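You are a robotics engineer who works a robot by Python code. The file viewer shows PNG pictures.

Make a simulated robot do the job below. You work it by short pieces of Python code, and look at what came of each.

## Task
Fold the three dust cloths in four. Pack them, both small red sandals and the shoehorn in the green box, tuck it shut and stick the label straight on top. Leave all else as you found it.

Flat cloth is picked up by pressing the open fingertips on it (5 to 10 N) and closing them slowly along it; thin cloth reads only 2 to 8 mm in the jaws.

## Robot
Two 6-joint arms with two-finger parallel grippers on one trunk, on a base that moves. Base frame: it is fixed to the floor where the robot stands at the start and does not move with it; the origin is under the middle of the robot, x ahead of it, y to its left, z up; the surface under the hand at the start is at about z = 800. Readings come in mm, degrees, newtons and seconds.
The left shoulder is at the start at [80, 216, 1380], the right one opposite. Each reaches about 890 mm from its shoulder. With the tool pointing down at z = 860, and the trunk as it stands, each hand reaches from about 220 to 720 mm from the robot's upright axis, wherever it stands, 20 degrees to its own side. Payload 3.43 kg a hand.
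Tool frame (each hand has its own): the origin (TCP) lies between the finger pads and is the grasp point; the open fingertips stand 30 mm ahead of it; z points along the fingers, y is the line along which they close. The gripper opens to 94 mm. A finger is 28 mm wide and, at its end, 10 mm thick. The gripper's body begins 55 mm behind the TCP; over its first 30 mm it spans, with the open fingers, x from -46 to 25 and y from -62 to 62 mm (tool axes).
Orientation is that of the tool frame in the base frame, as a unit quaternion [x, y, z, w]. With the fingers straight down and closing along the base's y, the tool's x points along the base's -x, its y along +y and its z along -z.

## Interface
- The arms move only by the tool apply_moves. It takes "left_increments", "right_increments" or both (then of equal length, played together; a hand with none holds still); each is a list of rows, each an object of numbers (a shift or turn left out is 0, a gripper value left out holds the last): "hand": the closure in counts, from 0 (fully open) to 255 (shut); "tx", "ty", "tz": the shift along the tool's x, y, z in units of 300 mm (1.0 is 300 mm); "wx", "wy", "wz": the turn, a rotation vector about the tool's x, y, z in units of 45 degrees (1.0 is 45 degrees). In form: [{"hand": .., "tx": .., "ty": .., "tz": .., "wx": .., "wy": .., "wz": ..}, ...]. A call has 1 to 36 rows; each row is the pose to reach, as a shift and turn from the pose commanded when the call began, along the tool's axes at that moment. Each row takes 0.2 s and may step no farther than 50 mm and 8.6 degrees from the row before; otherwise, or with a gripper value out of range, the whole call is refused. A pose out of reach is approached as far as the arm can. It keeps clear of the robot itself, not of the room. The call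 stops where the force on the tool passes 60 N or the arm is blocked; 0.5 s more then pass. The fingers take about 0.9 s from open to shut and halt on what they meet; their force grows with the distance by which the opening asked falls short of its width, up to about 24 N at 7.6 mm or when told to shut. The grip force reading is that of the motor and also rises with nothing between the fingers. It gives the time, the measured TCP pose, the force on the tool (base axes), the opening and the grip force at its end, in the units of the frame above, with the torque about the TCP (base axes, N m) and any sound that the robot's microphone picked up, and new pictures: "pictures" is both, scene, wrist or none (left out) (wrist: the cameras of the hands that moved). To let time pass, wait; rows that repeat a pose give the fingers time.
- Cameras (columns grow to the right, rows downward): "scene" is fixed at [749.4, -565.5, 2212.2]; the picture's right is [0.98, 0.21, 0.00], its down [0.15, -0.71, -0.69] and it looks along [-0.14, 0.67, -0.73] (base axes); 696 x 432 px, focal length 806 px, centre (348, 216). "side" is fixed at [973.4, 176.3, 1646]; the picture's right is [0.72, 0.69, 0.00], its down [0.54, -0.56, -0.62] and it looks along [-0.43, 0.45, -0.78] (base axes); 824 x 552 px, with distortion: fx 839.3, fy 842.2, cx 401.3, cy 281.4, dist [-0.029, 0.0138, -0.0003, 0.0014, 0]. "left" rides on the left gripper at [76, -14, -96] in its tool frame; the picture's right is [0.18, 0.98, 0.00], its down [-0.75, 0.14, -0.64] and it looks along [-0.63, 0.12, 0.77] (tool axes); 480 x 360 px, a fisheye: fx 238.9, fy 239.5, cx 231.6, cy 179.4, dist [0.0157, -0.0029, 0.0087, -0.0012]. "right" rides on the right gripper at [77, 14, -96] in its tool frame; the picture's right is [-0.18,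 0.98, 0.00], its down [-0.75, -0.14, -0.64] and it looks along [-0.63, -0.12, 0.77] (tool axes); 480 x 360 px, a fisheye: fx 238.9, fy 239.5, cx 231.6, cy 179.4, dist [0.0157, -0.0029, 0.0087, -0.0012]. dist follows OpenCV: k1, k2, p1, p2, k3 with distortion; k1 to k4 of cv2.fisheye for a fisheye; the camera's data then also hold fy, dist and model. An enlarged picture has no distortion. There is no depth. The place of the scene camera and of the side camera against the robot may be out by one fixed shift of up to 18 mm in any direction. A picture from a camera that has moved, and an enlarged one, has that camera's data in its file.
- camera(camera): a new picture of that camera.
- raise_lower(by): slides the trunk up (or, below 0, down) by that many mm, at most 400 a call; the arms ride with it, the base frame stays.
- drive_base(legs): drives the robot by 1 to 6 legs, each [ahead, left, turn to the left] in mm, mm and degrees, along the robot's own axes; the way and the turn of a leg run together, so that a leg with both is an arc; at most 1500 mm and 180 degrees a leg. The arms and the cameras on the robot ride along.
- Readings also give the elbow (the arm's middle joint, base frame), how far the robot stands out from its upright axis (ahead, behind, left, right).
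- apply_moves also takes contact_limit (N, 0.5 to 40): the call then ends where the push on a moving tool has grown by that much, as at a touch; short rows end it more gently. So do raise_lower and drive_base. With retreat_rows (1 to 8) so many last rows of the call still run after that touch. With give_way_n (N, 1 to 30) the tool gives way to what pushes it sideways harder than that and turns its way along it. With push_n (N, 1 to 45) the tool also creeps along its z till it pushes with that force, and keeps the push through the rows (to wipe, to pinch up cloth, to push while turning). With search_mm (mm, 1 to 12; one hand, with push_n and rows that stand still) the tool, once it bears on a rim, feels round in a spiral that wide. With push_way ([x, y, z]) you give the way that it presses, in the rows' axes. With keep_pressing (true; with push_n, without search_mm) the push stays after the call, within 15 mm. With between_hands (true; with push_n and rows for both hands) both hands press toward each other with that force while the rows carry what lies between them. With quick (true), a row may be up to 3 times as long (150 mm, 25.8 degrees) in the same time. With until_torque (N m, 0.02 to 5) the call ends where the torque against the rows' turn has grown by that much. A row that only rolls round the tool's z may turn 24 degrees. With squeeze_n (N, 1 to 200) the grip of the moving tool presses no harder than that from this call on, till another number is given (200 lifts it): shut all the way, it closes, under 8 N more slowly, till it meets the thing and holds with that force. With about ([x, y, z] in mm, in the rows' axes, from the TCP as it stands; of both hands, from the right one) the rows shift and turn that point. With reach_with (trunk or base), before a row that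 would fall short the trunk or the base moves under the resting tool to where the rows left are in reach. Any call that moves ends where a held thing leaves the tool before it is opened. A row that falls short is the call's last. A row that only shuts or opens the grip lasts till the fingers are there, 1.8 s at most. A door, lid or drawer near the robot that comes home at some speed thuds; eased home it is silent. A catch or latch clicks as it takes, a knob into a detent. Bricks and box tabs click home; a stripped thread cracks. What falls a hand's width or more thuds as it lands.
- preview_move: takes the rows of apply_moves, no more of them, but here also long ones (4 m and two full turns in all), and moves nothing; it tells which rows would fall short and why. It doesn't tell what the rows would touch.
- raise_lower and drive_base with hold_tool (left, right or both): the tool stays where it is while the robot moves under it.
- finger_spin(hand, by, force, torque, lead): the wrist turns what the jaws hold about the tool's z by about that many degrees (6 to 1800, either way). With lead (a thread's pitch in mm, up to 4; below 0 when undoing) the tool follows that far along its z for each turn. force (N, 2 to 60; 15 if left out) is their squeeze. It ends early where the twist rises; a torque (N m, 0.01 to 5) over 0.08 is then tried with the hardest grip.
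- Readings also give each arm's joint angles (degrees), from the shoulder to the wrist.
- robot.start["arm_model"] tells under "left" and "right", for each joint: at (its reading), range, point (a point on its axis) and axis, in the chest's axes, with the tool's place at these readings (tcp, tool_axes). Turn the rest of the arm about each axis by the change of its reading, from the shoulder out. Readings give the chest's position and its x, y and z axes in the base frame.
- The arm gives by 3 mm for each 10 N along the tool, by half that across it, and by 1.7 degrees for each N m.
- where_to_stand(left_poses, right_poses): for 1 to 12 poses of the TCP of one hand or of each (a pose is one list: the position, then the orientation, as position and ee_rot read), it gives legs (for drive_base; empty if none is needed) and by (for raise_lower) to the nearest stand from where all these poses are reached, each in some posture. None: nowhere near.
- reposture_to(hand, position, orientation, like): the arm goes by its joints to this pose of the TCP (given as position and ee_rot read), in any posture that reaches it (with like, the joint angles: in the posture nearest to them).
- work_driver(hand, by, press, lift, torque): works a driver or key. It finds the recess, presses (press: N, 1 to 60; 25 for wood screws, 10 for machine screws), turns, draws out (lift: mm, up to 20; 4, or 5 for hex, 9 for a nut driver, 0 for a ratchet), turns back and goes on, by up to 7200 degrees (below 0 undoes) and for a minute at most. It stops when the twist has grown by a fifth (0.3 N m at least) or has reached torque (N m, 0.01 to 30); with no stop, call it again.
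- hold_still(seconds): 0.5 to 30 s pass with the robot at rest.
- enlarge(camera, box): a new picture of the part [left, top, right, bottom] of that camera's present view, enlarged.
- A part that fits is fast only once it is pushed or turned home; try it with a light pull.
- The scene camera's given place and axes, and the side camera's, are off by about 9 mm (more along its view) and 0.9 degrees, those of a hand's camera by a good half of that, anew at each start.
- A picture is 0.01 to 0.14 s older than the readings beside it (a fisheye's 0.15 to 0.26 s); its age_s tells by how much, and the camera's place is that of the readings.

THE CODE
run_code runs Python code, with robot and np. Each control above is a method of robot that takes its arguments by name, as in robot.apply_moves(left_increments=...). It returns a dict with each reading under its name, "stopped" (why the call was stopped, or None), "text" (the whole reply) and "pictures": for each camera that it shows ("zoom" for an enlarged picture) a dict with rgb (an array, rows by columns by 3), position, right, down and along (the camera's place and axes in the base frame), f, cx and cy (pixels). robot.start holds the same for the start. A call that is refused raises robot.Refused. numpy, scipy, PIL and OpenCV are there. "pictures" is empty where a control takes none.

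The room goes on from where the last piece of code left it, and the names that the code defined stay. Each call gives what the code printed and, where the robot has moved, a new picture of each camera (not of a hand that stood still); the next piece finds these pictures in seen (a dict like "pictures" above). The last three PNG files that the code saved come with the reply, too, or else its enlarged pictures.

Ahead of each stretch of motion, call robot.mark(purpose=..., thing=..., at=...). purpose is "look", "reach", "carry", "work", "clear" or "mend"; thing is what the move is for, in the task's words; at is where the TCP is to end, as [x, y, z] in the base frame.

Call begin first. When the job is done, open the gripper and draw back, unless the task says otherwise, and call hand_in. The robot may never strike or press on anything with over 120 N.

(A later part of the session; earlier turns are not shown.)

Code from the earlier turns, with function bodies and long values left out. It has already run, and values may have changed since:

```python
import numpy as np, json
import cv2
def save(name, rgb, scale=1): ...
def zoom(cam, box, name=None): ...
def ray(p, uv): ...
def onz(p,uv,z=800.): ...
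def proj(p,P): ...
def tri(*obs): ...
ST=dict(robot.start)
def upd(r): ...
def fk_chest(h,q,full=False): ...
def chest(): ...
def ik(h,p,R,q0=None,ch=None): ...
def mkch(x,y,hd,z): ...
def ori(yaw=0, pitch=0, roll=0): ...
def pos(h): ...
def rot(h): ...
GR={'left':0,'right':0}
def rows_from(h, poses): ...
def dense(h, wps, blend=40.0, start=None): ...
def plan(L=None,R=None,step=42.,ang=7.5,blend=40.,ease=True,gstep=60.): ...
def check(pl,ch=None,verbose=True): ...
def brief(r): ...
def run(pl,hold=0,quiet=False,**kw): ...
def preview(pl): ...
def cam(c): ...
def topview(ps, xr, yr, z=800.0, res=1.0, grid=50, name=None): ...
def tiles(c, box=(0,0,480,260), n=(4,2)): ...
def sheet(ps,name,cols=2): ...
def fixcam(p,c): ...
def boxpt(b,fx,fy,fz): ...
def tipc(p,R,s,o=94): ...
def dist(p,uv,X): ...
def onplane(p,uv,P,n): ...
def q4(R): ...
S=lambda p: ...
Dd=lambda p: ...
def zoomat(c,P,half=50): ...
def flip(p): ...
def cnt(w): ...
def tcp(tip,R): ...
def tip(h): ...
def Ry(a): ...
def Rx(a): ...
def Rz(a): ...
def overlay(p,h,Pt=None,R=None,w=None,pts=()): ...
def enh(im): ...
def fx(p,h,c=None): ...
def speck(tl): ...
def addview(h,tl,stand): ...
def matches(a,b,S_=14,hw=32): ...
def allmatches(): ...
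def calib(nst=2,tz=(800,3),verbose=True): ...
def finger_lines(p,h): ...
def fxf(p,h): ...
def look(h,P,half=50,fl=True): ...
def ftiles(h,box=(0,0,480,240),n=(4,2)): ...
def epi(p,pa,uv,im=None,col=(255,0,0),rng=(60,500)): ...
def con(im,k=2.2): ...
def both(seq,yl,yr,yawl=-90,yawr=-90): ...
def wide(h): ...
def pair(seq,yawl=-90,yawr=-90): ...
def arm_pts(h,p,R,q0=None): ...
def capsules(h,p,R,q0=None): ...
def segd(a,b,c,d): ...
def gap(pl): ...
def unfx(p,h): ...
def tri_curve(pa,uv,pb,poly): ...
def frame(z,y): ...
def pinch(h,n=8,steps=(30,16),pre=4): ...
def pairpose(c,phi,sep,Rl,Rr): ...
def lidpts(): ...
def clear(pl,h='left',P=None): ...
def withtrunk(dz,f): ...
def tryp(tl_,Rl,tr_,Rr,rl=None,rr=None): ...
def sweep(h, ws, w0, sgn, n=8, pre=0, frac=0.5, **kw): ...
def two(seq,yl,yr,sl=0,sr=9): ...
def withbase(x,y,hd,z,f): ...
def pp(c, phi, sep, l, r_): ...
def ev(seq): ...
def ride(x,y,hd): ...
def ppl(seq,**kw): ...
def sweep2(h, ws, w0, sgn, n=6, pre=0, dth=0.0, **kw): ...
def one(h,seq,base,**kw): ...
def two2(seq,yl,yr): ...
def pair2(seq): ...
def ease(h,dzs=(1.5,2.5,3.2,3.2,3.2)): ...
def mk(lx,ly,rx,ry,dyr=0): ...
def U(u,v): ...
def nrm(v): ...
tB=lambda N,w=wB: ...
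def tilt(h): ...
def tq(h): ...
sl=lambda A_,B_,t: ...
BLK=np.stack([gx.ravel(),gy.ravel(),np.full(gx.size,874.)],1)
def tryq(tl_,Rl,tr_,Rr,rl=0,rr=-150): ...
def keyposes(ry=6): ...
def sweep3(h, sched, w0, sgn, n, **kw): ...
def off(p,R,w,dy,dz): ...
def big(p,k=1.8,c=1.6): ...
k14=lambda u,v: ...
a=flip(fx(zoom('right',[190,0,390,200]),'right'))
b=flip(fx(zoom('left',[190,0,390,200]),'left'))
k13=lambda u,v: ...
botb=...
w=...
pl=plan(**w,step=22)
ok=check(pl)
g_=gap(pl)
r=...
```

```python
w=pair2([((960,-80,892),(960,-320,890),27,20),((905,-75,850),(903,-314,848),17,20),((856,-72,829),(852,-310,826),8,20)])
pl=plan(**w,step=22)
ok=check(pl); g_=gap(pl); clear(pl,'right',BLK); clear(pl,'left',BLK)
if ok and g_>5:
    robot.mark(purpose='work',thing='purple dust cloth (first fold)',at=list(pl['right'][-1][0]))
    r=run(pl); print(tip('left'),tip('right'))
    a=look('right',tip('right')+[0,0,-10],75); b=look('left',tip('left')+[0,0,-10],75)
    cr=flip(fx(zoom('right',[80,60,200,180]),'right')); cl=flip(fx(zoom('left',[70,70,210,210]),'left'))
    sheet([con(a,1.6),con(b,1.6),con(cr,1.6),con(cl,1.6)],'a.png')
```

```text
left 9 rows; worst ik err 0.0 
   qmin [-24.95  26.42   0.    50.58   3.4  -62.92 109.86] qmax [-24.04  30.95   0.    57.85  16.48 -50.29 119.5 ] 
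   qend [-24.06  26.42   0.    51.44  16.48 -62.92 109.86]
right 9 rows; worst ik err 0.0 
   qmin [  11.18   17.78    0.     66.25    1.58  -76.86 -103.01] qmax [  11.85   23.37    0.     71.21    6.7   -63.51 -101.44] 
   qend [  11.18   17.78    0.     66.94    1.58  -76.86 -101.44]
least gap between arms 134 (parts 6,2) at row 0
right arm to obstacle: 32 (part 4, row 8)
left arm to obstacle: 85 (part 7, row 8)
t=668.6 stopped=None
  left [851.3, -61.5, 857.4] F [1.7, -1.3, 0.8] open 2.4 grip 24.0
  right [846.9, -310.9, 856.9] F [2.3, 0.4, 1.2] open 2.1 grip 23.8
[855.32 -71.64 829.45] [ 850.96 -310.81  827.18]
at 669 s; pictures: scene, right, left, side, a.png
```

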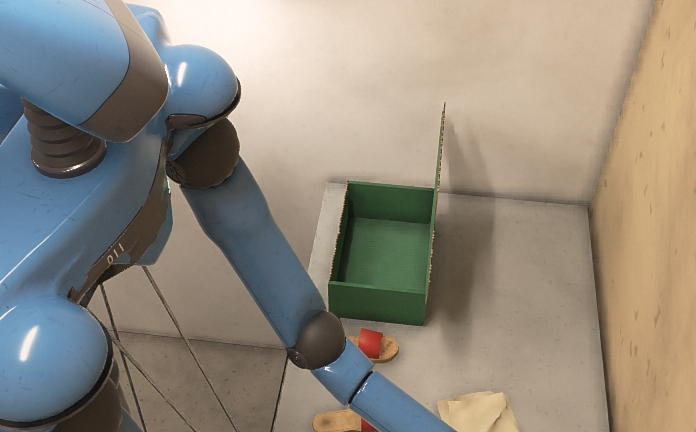

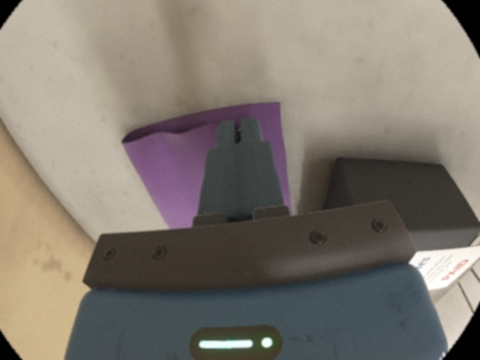

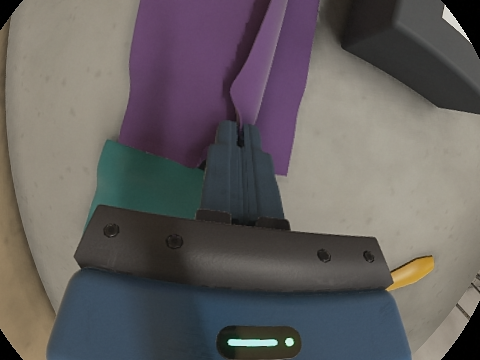

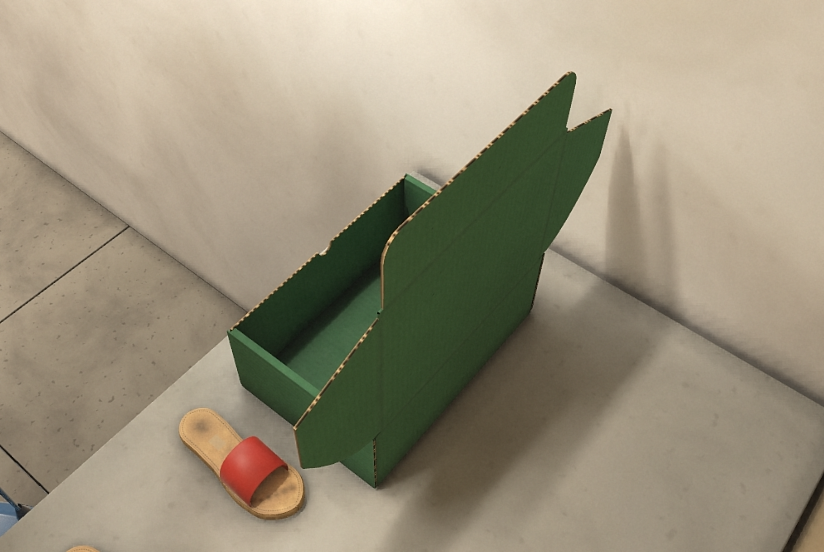

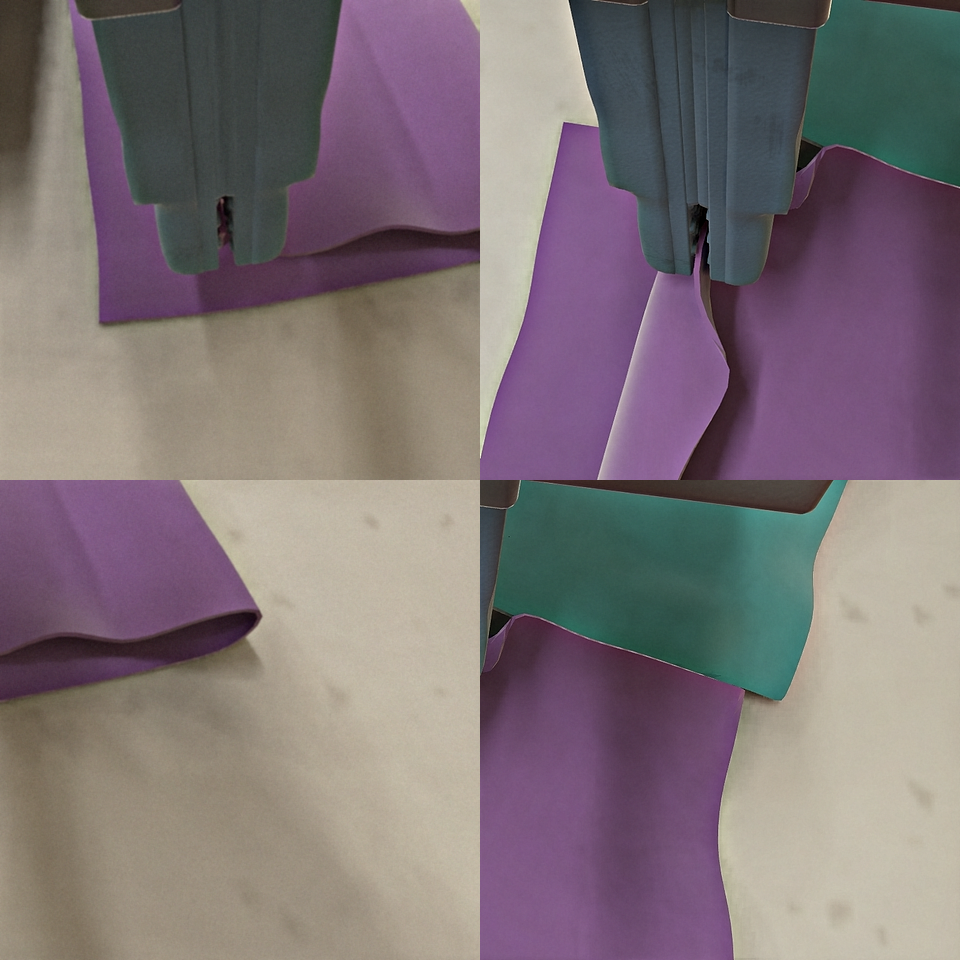

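```python
import inspect
print(tip('left'),tip('right'))
```

```text
[855.32 -71.64 829.45] [ 850.96 -310.81  827.18]
at 669 s; pictures: none, as the robot has not moved
```

```python
print('lower right',onz(a,(100,323),801),'lower left',onz(b,(83,123),801))
for z in (802,806,810): print(z,onz(cr,(261,137),z),onz(cl,(264,210),z))
L=cam('left'); R_=cam('right')
save('l.png',cv2.resize(np.asarray(L['rgb']),None,fx=2,fy=2,interpolation=cv2.INTER_CUBIC))
save('r.png',cv2.resize(np.asarray(R_['rgb']),None,fx=2,fy=2,interpolation=cv2.INTER_CUBIC))
```

```text
lower right [ 824.36 -321.78  801.  ] lower left [810.41 -48.49 801.  ]
802 [ 960.3 -305.1  802. ] [951.98 -44.7  802.  ]
806 [ 956.67 -307.25  806.  ] [949.74 -45.95 806.  ]
810 [ 953.03 -309.41  810.  ] [947.5 -47.2 810. ]
at 669 s; pictures: l.png, r.png
```

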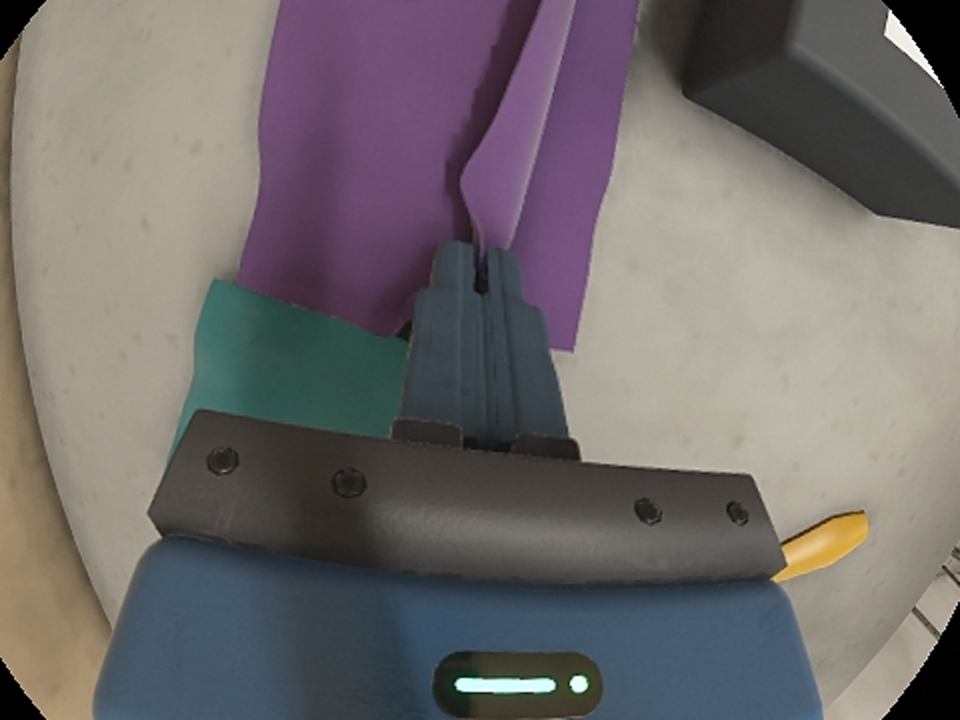

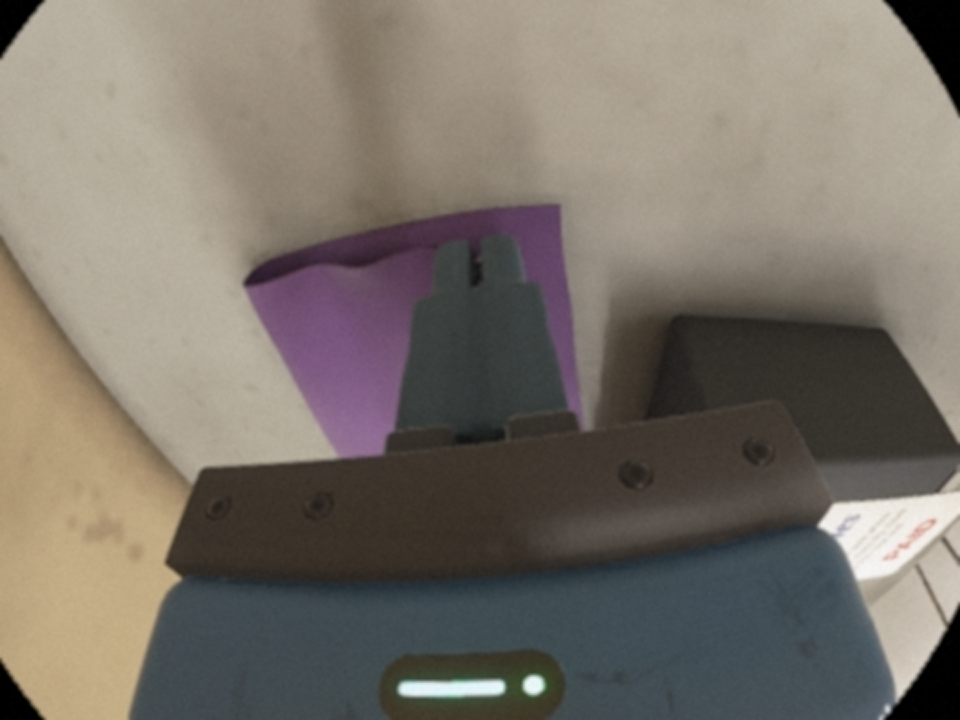

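```python
Lf=fx(L,'left'); Rf=fx(R_,'right')
print('L lower',onz(Lf,(287,175.5),801),'R lower',onz(Rf,(280,102.5),801))
for z in (802,806,810): print(z,onz(Lf,(119,139.5),z),onz(Rf,(122.5,142),z))
for uv in [(319,1),(305,90),(296,115)]: print(onz(Lf,uv,801))
for uv in [(140,1),(130,60),(130,95)]: print(onz(Lf,uv,806))
for uv in [(284,150),(292,212)]: print(onz(Rf,uv,801))
for uv in [(169,228)]: print(onz(Rf,uv,806))
topview([Rf,Lf],(760,1020),(-380,40),z=803,res=.5,grid=20,name='t.png');
```

```text
L lower [810.36 -48.78 801.  ] R lower [ 824.35 -321.55  801.  ]
802 [951.02 -47.12 802.  ] [ 959.24 -304.29  802.  ]
806 [948.8  -48.31 806.  ] [ 955.63 -306.47  806.  ]
810 [946.59 -49.51 810.  ] [ 952.03 -308.64  810.  ]
[ 819.3  -187.33  801.  ]
[ 814.77 -115.64  801.  ]
[816.61 -95.78 801.  ]
[ 951.36 -160.85  806.  ]
[ 948.48 -112.42  806.  ]
[943.37 -85.32 806.  ]
[ 823.98 -282.48  801.  ]
[ 818.67 -210.99  801.  ]
[ 954.35 -190.22  806.  ]
at 669 s; pictures: t.png
```

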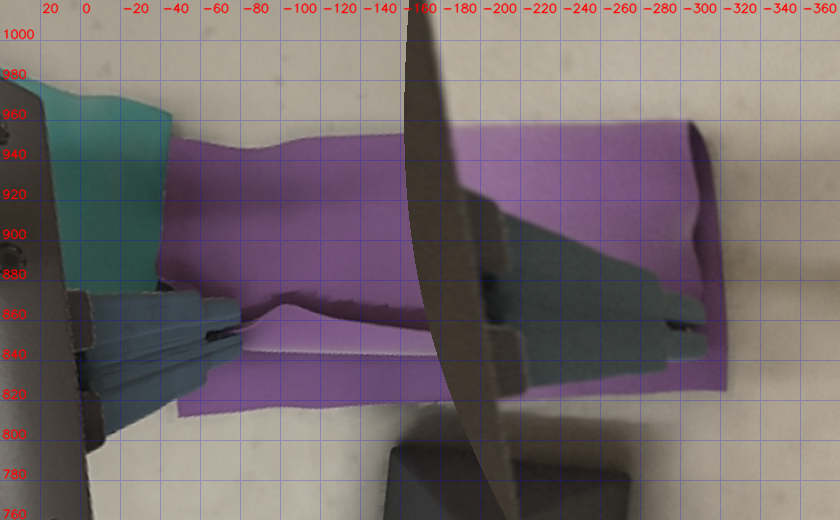

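```python
Rl=rot('left'); Rr=rot('right')
pl=plan(L=[(tcp((838,-70,822),Rl),Rl),(tcp((829,-69,813),Rl),Rl)],R=[(tcp((843,-311,820),Rr),Rr),(tcp((838,-311,811),Rr),Rr)],step=12)
check(pl); gap(pl); clear(pl,'left',BLK); clear(pl,'right',BLK)
print(BLK.min(0),BLK.max(0))
```

```text
left 4 rows; worst ik err 0.0 
   qmin [-25.02  22.13   0.    52.45  16.32 -63.53 109.76] qmax [-24.19  25.63   0.    55.31  16.47 -62.58 110.43] 
   qend [-25.02  22.13   0.    55.31  16.34 -62.58 110.43]
right 4 rows; worst ik err 0.0 
   qmin [  11.45   16.11    0.     66.59    1.75  -77.12 -102.34] qmax [  11.74   17.48    0.     67.37    1.81  -75.13 -101.98] 
   qend [  11.74   16.11    0.     66.59    1.81  -75.13 -102.34]
least gap between arms 138 (parts 6,2) at row 0
left arm to obstacle: 78 (part 7, row 2)
right arm to obstacle: 21 (part 5, row 3)
[ 646. -273.  874.] [ 790. -145.  874.]
at 669 s; pictures: none, as the robot has not moved
```

```python
robot.mark(purpose='work',thing='purple dust cloth, first fold',at=[float(v) for v in pl['left'][-1][0]])
r=run(pl)
Lf=fx(cam('left'),'left'); Rf=fx(cam('right'),'right')
topview([Rf,Lf],(760,1020),(-380,40),z=803,res=.5,grid=20,name='t.png');
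```

```text
t=669.8 stopped=None
  left [827.4, -59.8, 845.9] F [2.7, -1.0, 9.2] open 2.7 grip 23.7
  right [834.1, -310.7, 841.0] F [1.4, 0.9, 1.4] open 2.1 grip 23.8
at 670 s; pictures: scene, right, left, side, t.png
```

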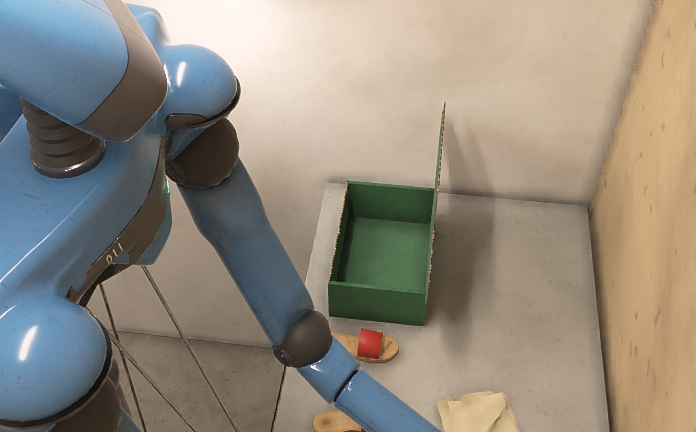

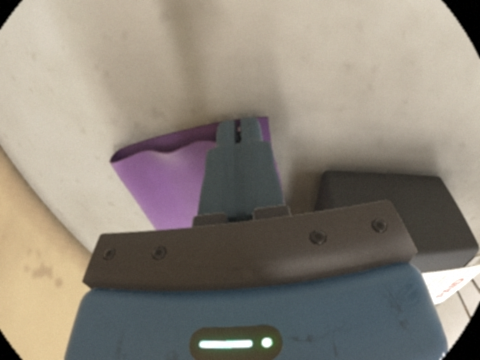

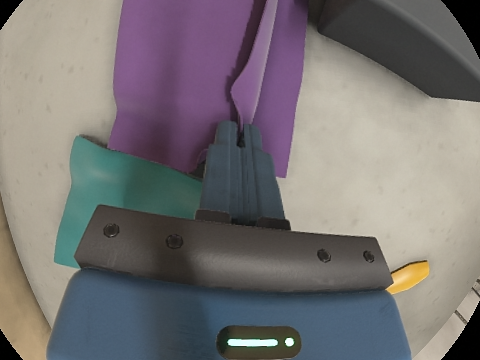

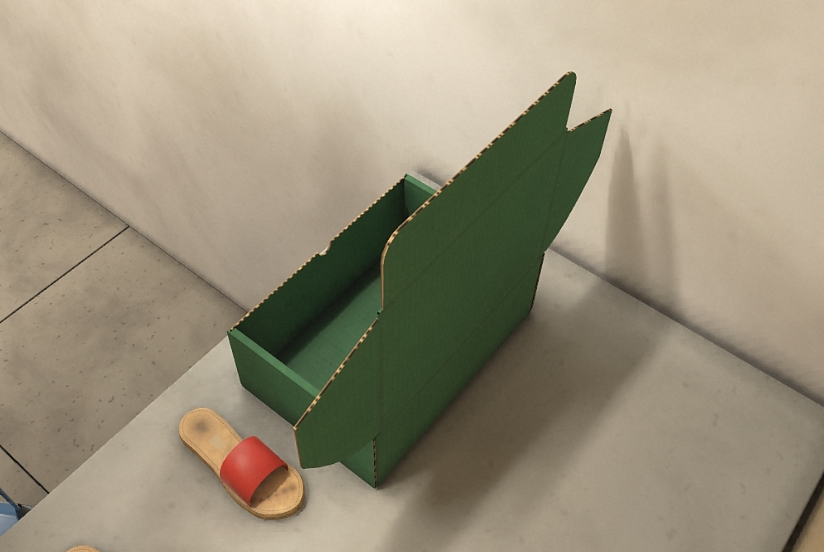

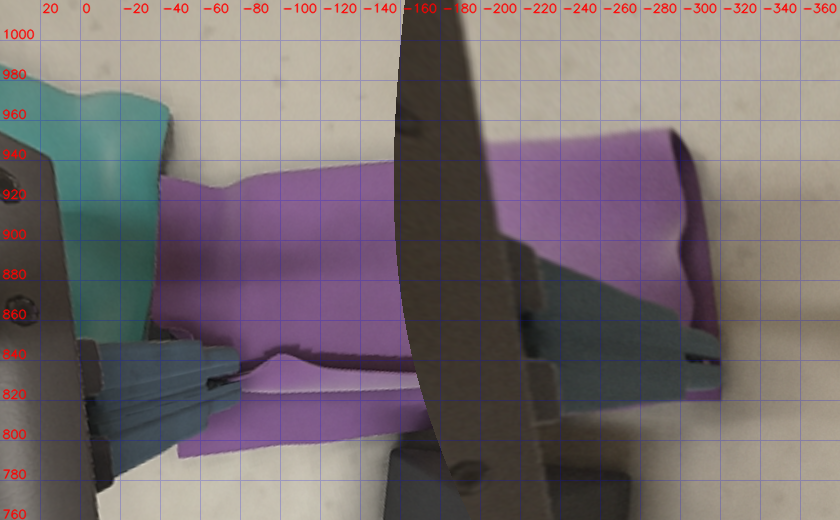

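```python
print(tip('left'),tip('right'),ST['left_force'],tq('left'),ST['left_joint angles'])
z1=zoom('left',[170,70,320,220],'z1.png'); z2=zoom('right',[170,70,320,220],'z2.png')
```

```text
[831.75 -70.01 818.03] [ 838.29 -310.65  811.29] [2.7, -1.0, 9.2] [-0.04  0.14  0.14] [-25.0, 22.0, 0.0, 56.2, 16.1, -62.7, 110.6]
at 670 s; pictures: z1.png, z2.png
```

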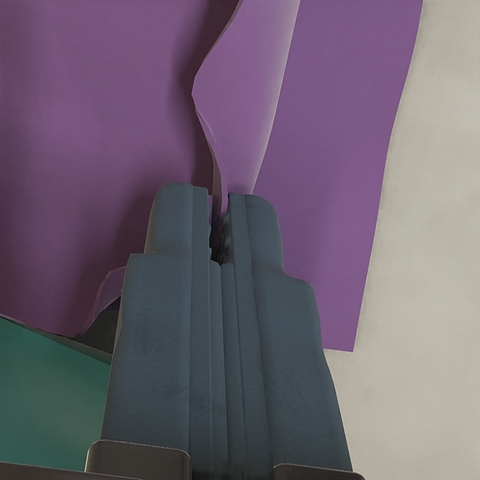

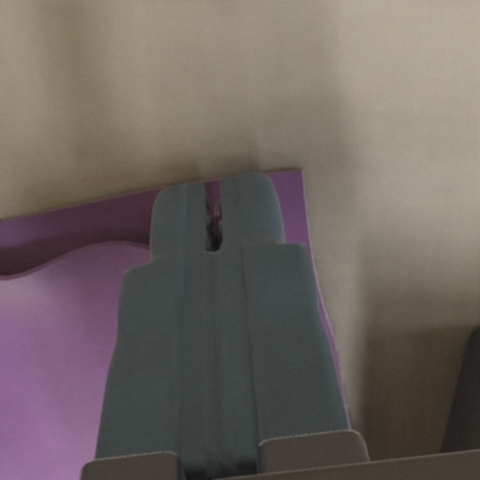

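```python
tl,tr=tip('left'),tip('right'); Rl=rot('left'); Rr=rot('right')
tl=tl+[-1,0,-3]
sl_=[(-4,2,12),(-11,4,26),(-18,7,40),(-20,9,40),(-26,22,40),(-28,45,40),(-22,70,40),(-15,85,40)]
sr_=[(-2,0,12),(-5,0,26),(-7,1,40),(-7,4,40),(-8,20,40),(-8,45,40),(-6,70,40),(-4,85,40)]
pl={'left':[(tcp(tl+[dx,0,dz],Rl),Rl,cnt(w)) for dx,dz,w in sl_],'right':[(tcp(tr+[dx,0,dz],Rr),Rr,cnt(w)) for dx,dz,w in sr_]}
check(pl); gap(pl); clear(pl,'left',BLK); clear(pl,'right',BLK)
robot.mark(purpose='clear',thing='purple dust cloth',at=[float(v) for v in pl['left'][-1][0]])
r=run(pl)
Lf=fx(cam('left'),'left'); Rf=fx(cam('right'),'right')
topview([Rf,Lf],(760,1020),(-380,40),z=803,res=.5,grid=20,name='t.png');
```

```text
left 8 rows; worst ik err 0.0 
   qmin [-26.6   15.18   0.    57.39  14.32 -79.51 111.01] qmax [-25.29  21.16   0.    79.13  16.04 -62.95 116.37] 
   qend [-25.87  16.72   0.    79.13  14.32 -79.51 116.37]
right 8 rows; worst ik err 0.0 
   qmin [  11.71   13.39    0.     67.07    1.72  -91.12 -102.42] qmax [  11.87   15.74    0.     85.01    1.78  -75.02 -101.86] 
   qend [  11.77   13.91    0.     85.01    1.72  -91.12 -101.86]
least gap between arms 138 (parts 6,2) at row 7
left arm to obstacle: 60 (part 7, row 5)
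right arm to obstacle: 19 (part 5, row 1)
t=671.9 stopped=None
  left [810.3, -58.9, 923.1] F [0.0, -0.2, -0.5] open 40.2 grip 0.1
  right [831.0, -311.1, 926.1] F [0.8, 2.0, 0.7] open 40.2 grip 0.0
at 672 s; pictures: scene, right, left, side, t.png
```

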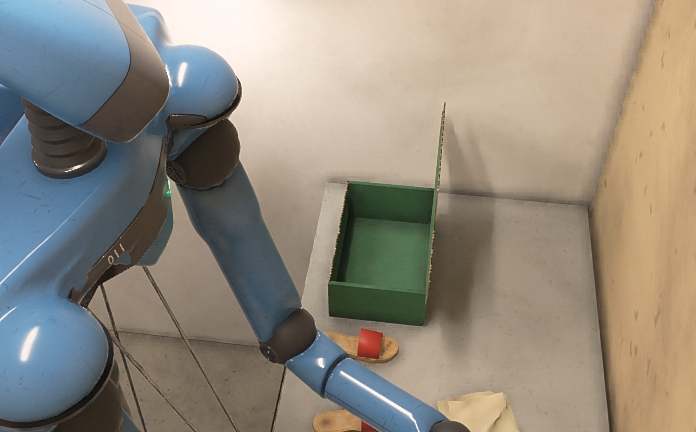

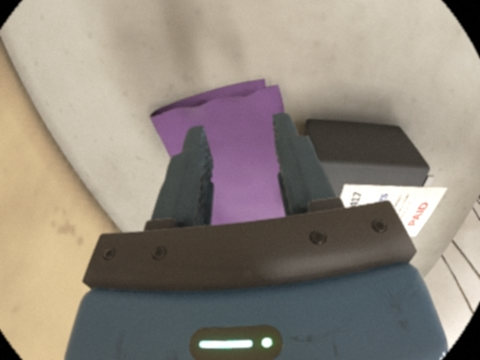

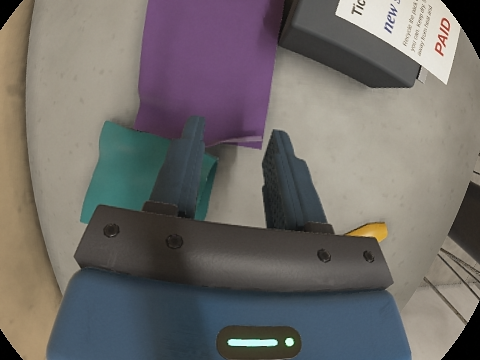

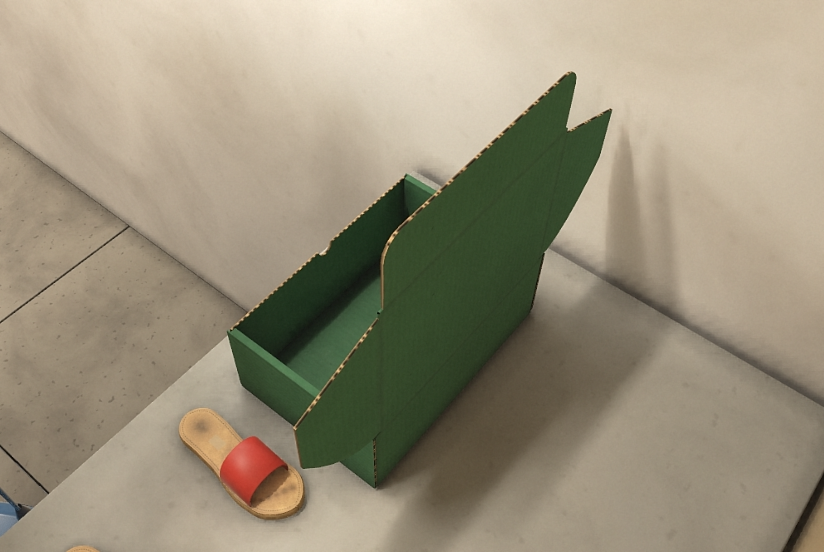

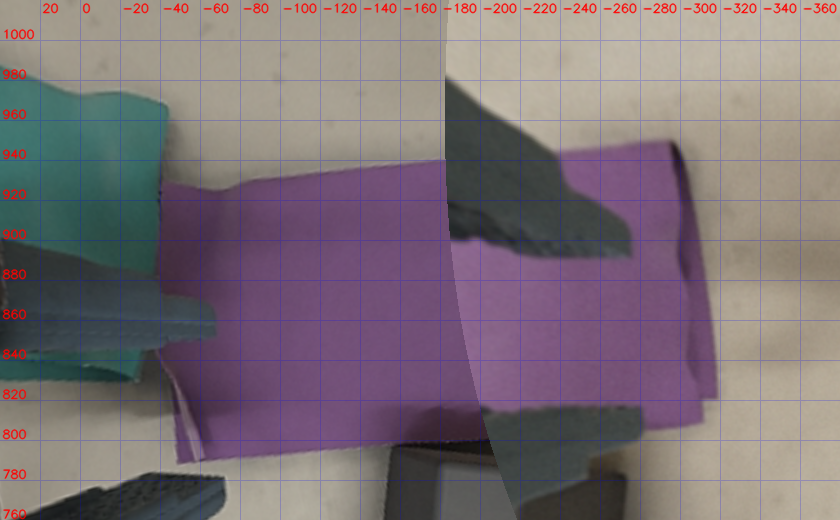

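```python
a=look('left',(820,-55,803),55); b=look('left',(800,-170,803),70); c=look('right',(830,-290,803),60); d=look('right',(900,-280,803),60)
sheet([con(a,1.5),con(b,1.5),con(c,1.5),con(d,1.5)],'s.png')
```

```text
at 672 s; pictures: s.png
```

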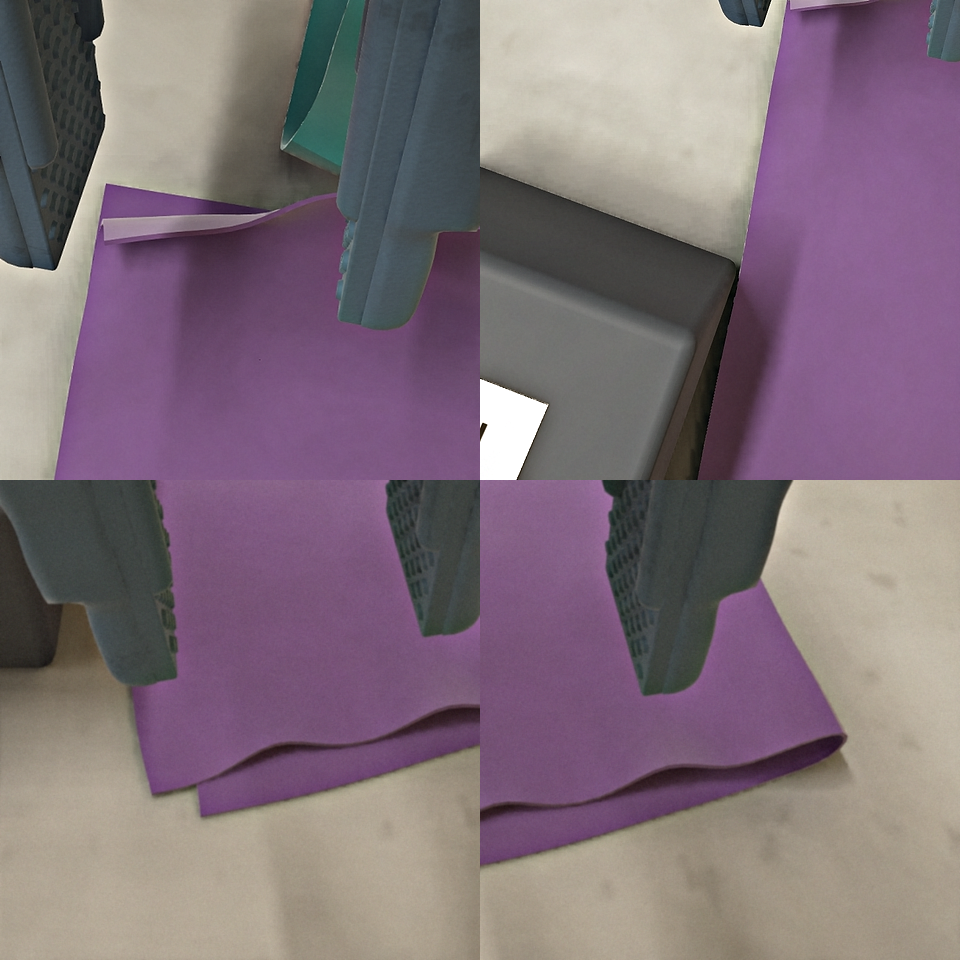

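```python
print(onz(b,(258,263),800),onz(b,(212,333),868),onz(b,(68,405),874))
print('near-left lower',onz(a,(106,184),801),'near-right top',onz(c,(152,793-480),802),'lower',onz(c,(202,816-480),801),'crease right',onz(d,(846-480,737-480),806))
print(ST['chest position'])
for z in (1340,1310,1280,1250):
    print(z)
    def f():
        tryq((820,-180,806),ori(4),(935,-260,880),ori(170),rr=-160)
        tryq((832,-178,818),Rz(4)@Rx(-22)@Ry(14)@ori(0),(928,-170,806),ori(178),rr=-160)
        tryq(*pp((895,-165,950),0,95,(5,20),(24,0)),rr=-160)
        tryq(*pp((905,-50,945),0,95,(9,20),(29,0)),rr=-160)
        tryq(*pp((908,-160,819),0,95,(14,16),(35,-3)),rr=-160)
    withbase(289,-6,0,z,f)
```

```text
[ 796.25 -155.87  800.  ] [ 793.77 -156.68  868.  ] [ 766.15 -174.72  874.  ]
near-left lower [787.62 -47.84 801.  ] near-right top [ 808.36 -310.64  802.  ] lower [ 820.51 -317.68  801.  ] crease right [ 948.22 -296.6   806.  ]
[289.5, -5.2, 1458.7]
1340
   ['l e0 q4 38 q7 45', 'r e9 q4 66 q7 -172'] gap -10 lid 288 blkR 126 blkL 10
   ['l e0 q4 73 q7 44', 'r e3 q4 56 q7 -172'] gap -11 lid 260 blkR 89 blkL 4
   ['l e0 q4 75 q7 38', 'r e12 q4 72 q7 -172'] gap -32 lid 292 blkR 156 blkL 82
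   ['l e0 q4 90 q7 27', 'r e0 q4 64 q7 -167'] gap 3 lid 255 blkR 168 blkL 119
   ['l e0 q4 33 q7 46', 'r e74 q4 56 q7 -172'] gap -60 lid 307 blkR 119 blkL 22
1310
   ['l e0 q4 47 q7 45', 'r e9 q4 70 q7 -172'] gap -16 lid 280 blkR 122 blkL 10
   ['l e0 q4 78 q7 44', 'r e3 q4 62 q7 -172'] gap -15 lid 260 blkR 89 blkL 4
   ['l e0 q4 78 q7 37', 'r e4 q4 73 q7 -172'] gap -29 lid 289 blkR 136 blkL 82
   ['l e0 q4 93 q7 25', 'r e0 q4 67 q7 -165'] gap 3 lid 255 blkR 144 blkL 119
   ['l e0 q4 43 q7 44', 'r e63 q4 58 q7 -172'] gap -60 lid 296 blkR 118 blkL 22
1280
   ['l e0 q4 53 q7 45', 'r e9 q4 73 q7 -172'] gap -20 lid 275 blkR 97 blkL 10
   ['l e0 q4 82 q7 45', 'r e3 q4 66 q7 -172'] gap -19 lid 261 blkR 84 blkL 4
   ['l e0 q4 80 q7 36', 'r e12 q4 73 q7 -172'] gap -35 lid 287 blkR 117 blkL 82
   ['l e0 q4 95 q7 23', 'r e0 q4 70 q7 -163'] gap -3 lid 255 blkR 121 blkL 119
   ['l e0 q4 50 q7 42', 'r e51 q4 60 q7 -172'] gap -55 lid 290 blkR 93 blkL 22
1250
   ['l e0 q4 58 q7 45', 'r e13 q4 74 q7 -172'] gap -26 lid 272 blkR 76 blkL 10
   ['l e0 q4 86 q7 45', 'r e3 q4 70 q7 -172'] gap -24 lid 261 blkR 58 blkL 4
   ['l e0 q4 81 q7 34', 'r e28 q4 72 q7 -170'] gap -44 lid 285 blkR 100 blkL 82
   ['l e16 q4 95 q7 22', 'r e0 q4 72 q7 -160'] gap -8 lid 255 blkR 101 blkL 119
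   ['l e0 q4 55 q7 40', 'r e40 q4 62 q7 -172'] gap -45 lid 285 blkR 69 blkL 22
at 672 s; pictures: none, as the robot has not moved
```

```python
Rr=ori(5.5); Rl=ori(10,12)
pl=plan(L=[(tcp((805,-10,915),sl(rot('left'),Rl,.45)),sl(rot('left'),Rl,.45),cnt(40)),(tcp((785,50,930),Rl),Rl,cnt(40))],
        R=[(tcp((858,-235,880),sl(rot('right'),Rr,.55)),sl(rot('right'),Rr,.55),cnt(75)),(tcp((870,-173,835),Rr),Rr,cnt(90))])
check(pl); gap(pl); clear(pl); clear(pl,'left',BLK); clear(pl,'right',BLK)
for t_,R0 in [((870,-173,803),Rr),((880,-173,950),Rr),((890,-60,945),Rx(10)@Rr),((890,-165,819),Rx(30)@Rr)]:
    print(ik('right',tcp(t_,R0),R0,ST['right_joint angles']))
```

```text
left 14 rows; worst ik err 0.0 
   qmin [-25.58   8.37   0.    78.99  -6.83 -96.61  33.31] qmax [-23.91  16.7    0.    98.06  14.01 -80.69 113.41] 
   qend [-24.66   8.37   0.    98.06  -6.83 -96.45  33.31]
right 14 rows; worst ik err 0.0 
   qmin [ -5.46  14.43   0.    55.95  -1.35 -91.5  -97.36] qmax [ 10.83  26.24   0.    84.26   1.22 -82.18  -0.04] 
   qend [ -5.46  26.24   0.    55.95  -0.02 -82.18  -0.04]
least gap between arms 99 (parts 4,3) at row 9
left arm to obstacle: 219 (part 1, row 6)
left arm to obstacle: 74 (part 7, row 0)
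right arm to obstacle: 40 (part 7, row 2)
(array([ -5.46,  28.79,   0.  ,  45.67,  -0.02, -74.45,  -0.04]), 8.154873575030784e-10)
(array([  -5.36,   26.54,    0.  ,   76.24,   -0.02, -102.77,   -0.15]), 1.8961360343859076e-08)
(array([-12.99,  30.31,   0.  ,  68.5 ,   9.79, -96.43,   8.78]), 2.886165025078387e-13)
(array([  6.75,  40.25,   0.  ,  21.4 ,  32.14, -68.92, -26.02]), 1.164000614922328e-12)
at 672 s; pictures: none, as the robot has not moved
```

```python
robot.mark(purpose='reach',thing='purple dust cloth, middle, for the second fold',at=[870.,-173.,836.])
r=run(pl)
Rf=fx(cam('right'),'right'); Lf=fx(cam('left'),'left')
topview([Lf,Rf],(760,1020),(-380,40),z=803,res=.5,grid=20,name='t.png');
```

```text
t=675.1 stopped=None
  left [778.3, 48.5, 959.0] F [2.1, 0.4, 1.5] open 40.2 grip 0.1
  right [869.8, -172.8, 864.3] F [0.0, -2.0, 0.5] open 90.3 grip 0.1
at 675 s; pictures: scene, right, left, side, t.png
```

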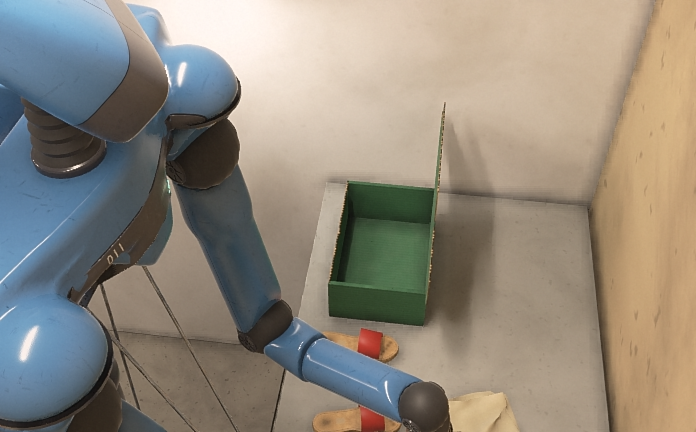

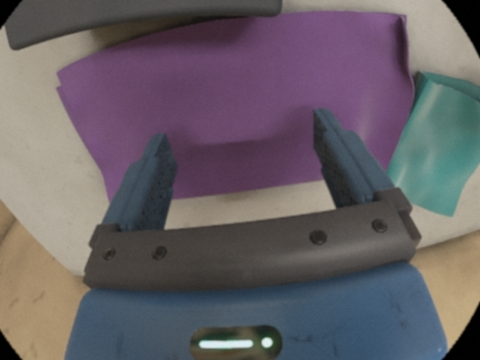

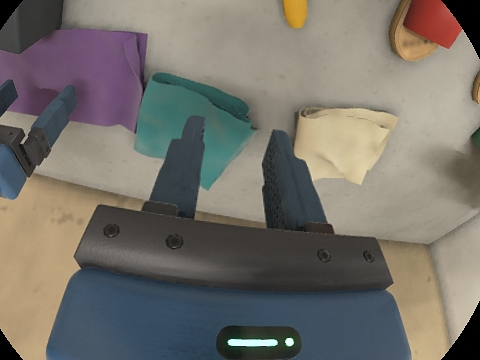

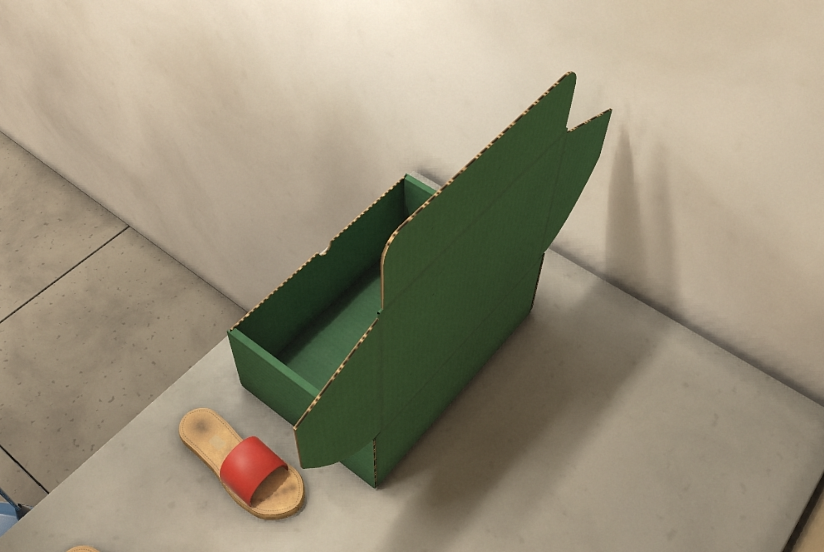

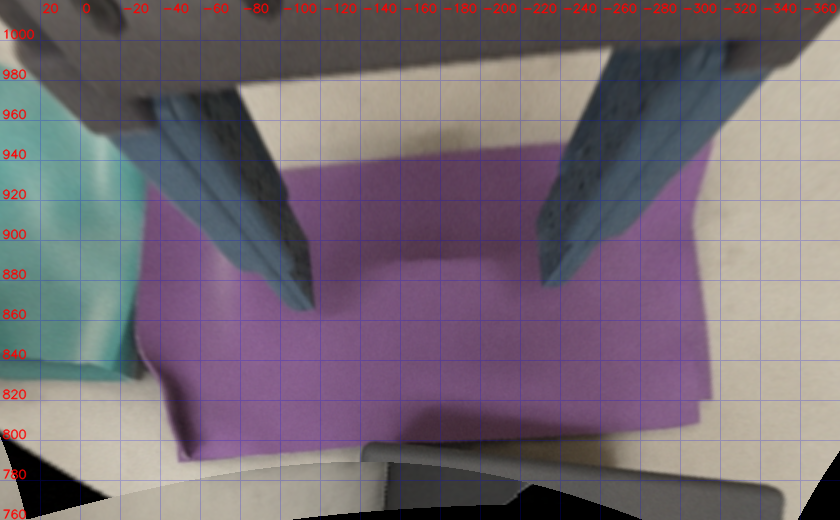

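```python
Rr=ori(5.5)
run(plan(R=[(tcp((870,-174,805.5),Rr),Rr,cnt(90))],step=20),quiet=True)
robot.mark(purpose='work',thing='purple dust cloth, second fold',at=[870.,-174.,833.])
def closeseq(h,ws,n,pre=0,last=None):
    rs=[dict(tx=0.)]*pre+[dict(tx=0.,hand=int(round(cnt(w)))) for w in ws]+([dict(tx=0.,hand=255)] if last else [])
    r=upd(robot.apply_moves(**{h+'_increments':rs},push_n=n)); GR[h]=rs[-1]['hand']; brief(r); return r
closeseq('right',[84,77,70,62,54,46],12,pre=4)
print(tip('right'))
a=cam('right'); b=look('left',(870,-174,810),60); sheet([con(a,1.5),con(b,1.5)],'s.png')
```

```text
t=679.9 stopped=None
  left [777.2, 48.9, 959.8] F [0.3, -0.5, 1.8] open 40.2 grip 0.0
  right [871.5, -173.8, 832.6] F [-1.1, -1.8, 11.5] open 45.3 grip 0.1
[ 871.68 -173.73  802.6 ]
at 680 s; pictures: scene, right, side, s.png
```

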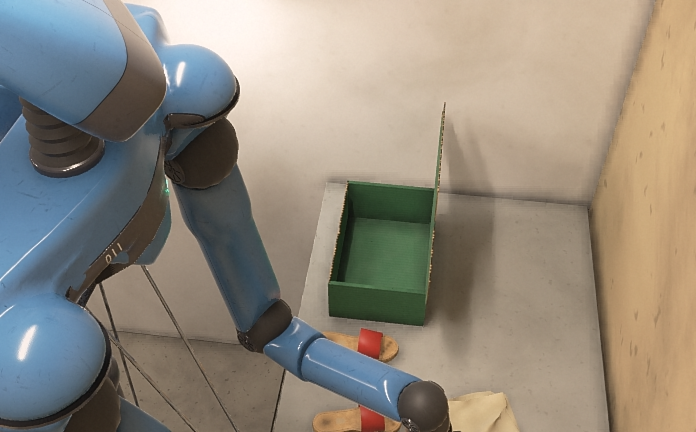

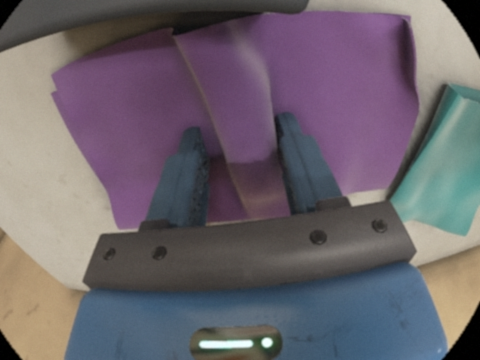

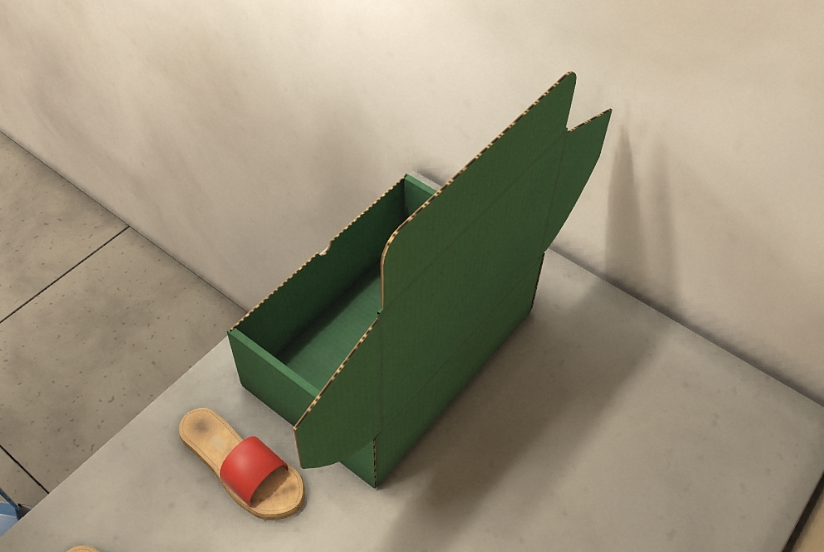

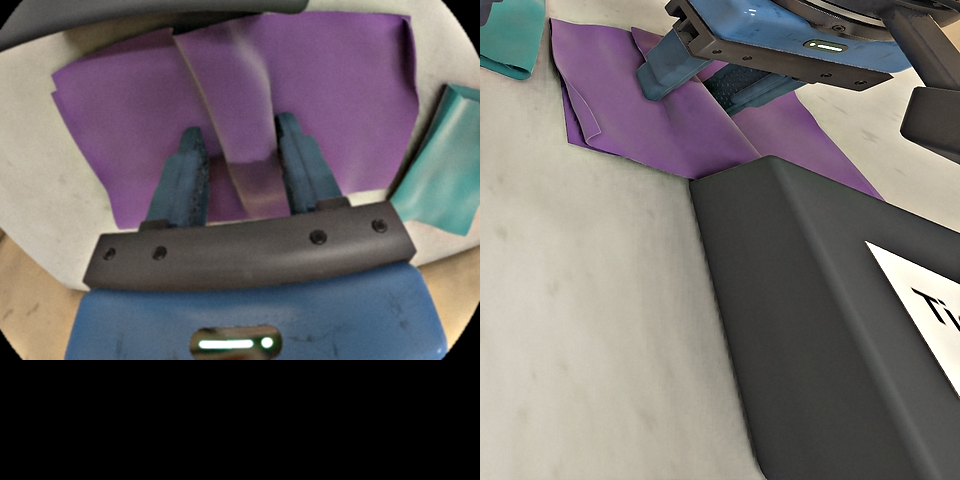

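```python
closeseq('right',[37,28,20,12],10)
closeseq('right',[7.5,3.7,3.7],6,last=True)
print(tip('right'))
a=cam('right'); b=look('left',(870,-174,810),60); sheet([con(a,1.5),con(b,1.5)],'s.png')
```

```text
t=682.1 stopped=None
  left [777.6, 48.6, 959.7] F [1.0, -1.2, 1.6] open 40.2 grip 0.1
  right [871.7, -174.3, 832.7] F [-0.4, -3.6, 10.7] open 11.1 grip 7.2
t=688.2 stopped=None
  left [777.9, 48.8, 959.5] F [0.4, 0.5, 2.8] open 40.2 grip 0.0
  right [871.0, -173.6, 833.0] F [-1.6, -0.8, 4.8] open 6.6 grip 10.6
[ 871.06 -173.6   803.  ]
at 688 s; pictures: scene, right, side, s.png
```

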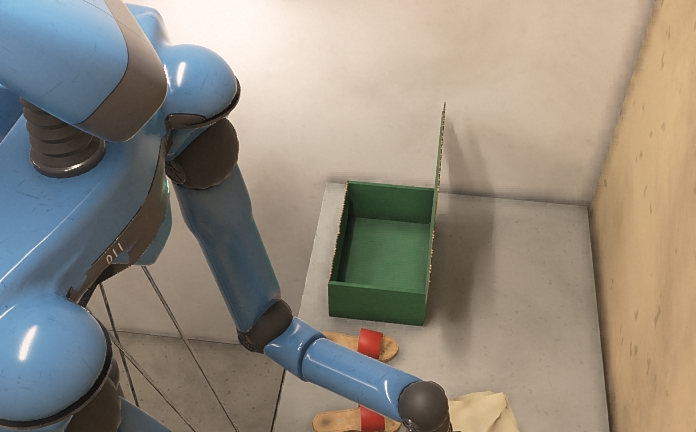

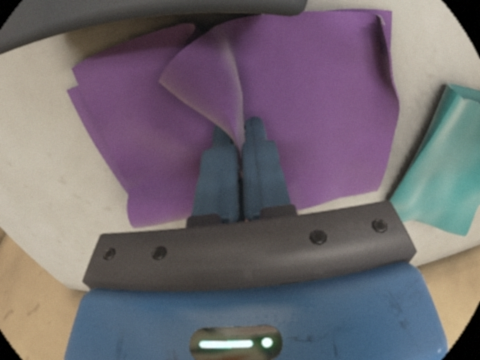

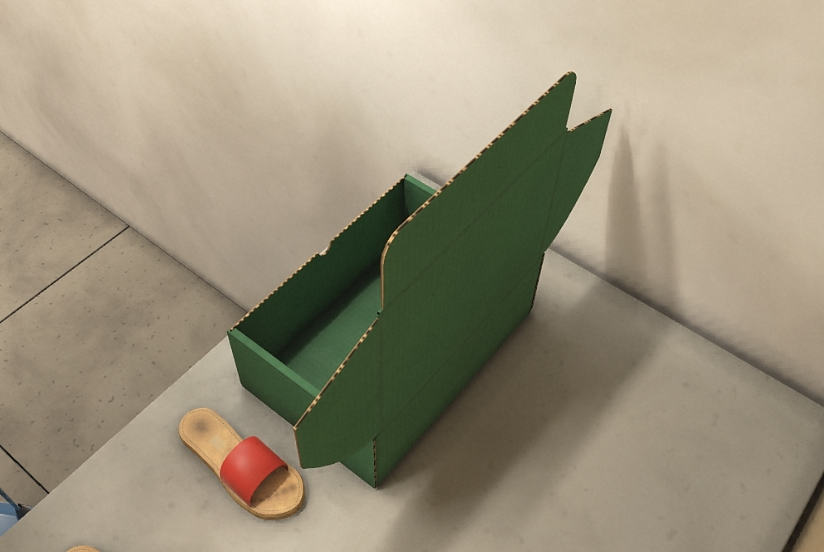

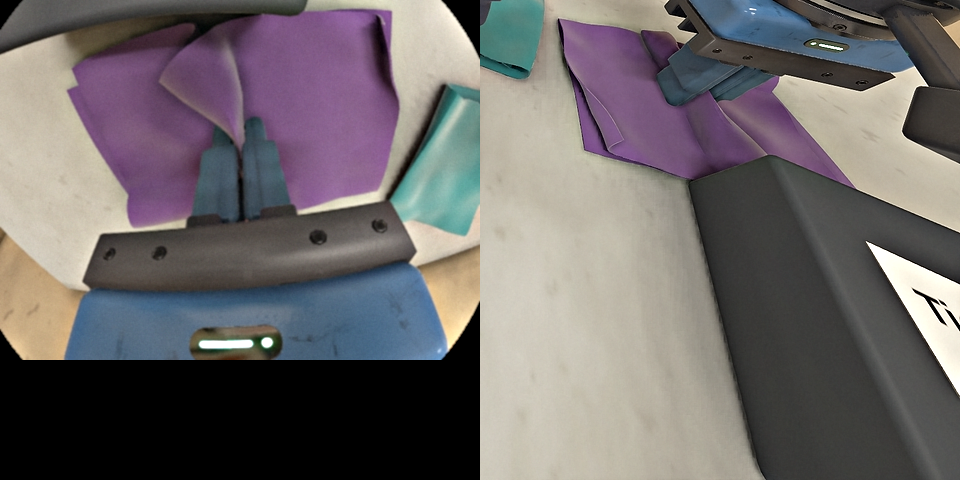

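```python
Rr=ori(3)
pl=plan(R=[(tcp((880,-172,835),Rr),Rr,255),(tcp((892,-168,940),Rr),Rr,255)],step=22)
check(pl); gap(pl)
robot.mark(purpose='work',thing='purple dust cloth, second fold',at=[892.,-168.,970.])
r=run(pl)
a=cam('right'); b=look('left',(890,-168,880),70); sheet([con(a,1.5),con(b,1.5)],'s.png')
```

```text
right 8 rows; worst ik err 0.0 
   qmin [ -5.74  27.89   0.    47.05   0.   -99.48   0.54] qmax [ -5.38  28.98   0.    70.64   0.01 -76.     2.74] 
   qend [ -5.74  28.8    0.    70.64   0.01 -99.48   2.74]
least gap between arms 107 (parts 3,1) at row 0
t=690.2 stopped=None
  left [778.5, 48.7, 959.2] F [0.1, 0.1, 2.3] open 40.2 grip 0.1
  right [891.2, -168.4, 967.8] F [1.9, -1.4, -1.4] open 6.6 grip 10.4
at 690 s; pictures: scene, right, side, s.png
```

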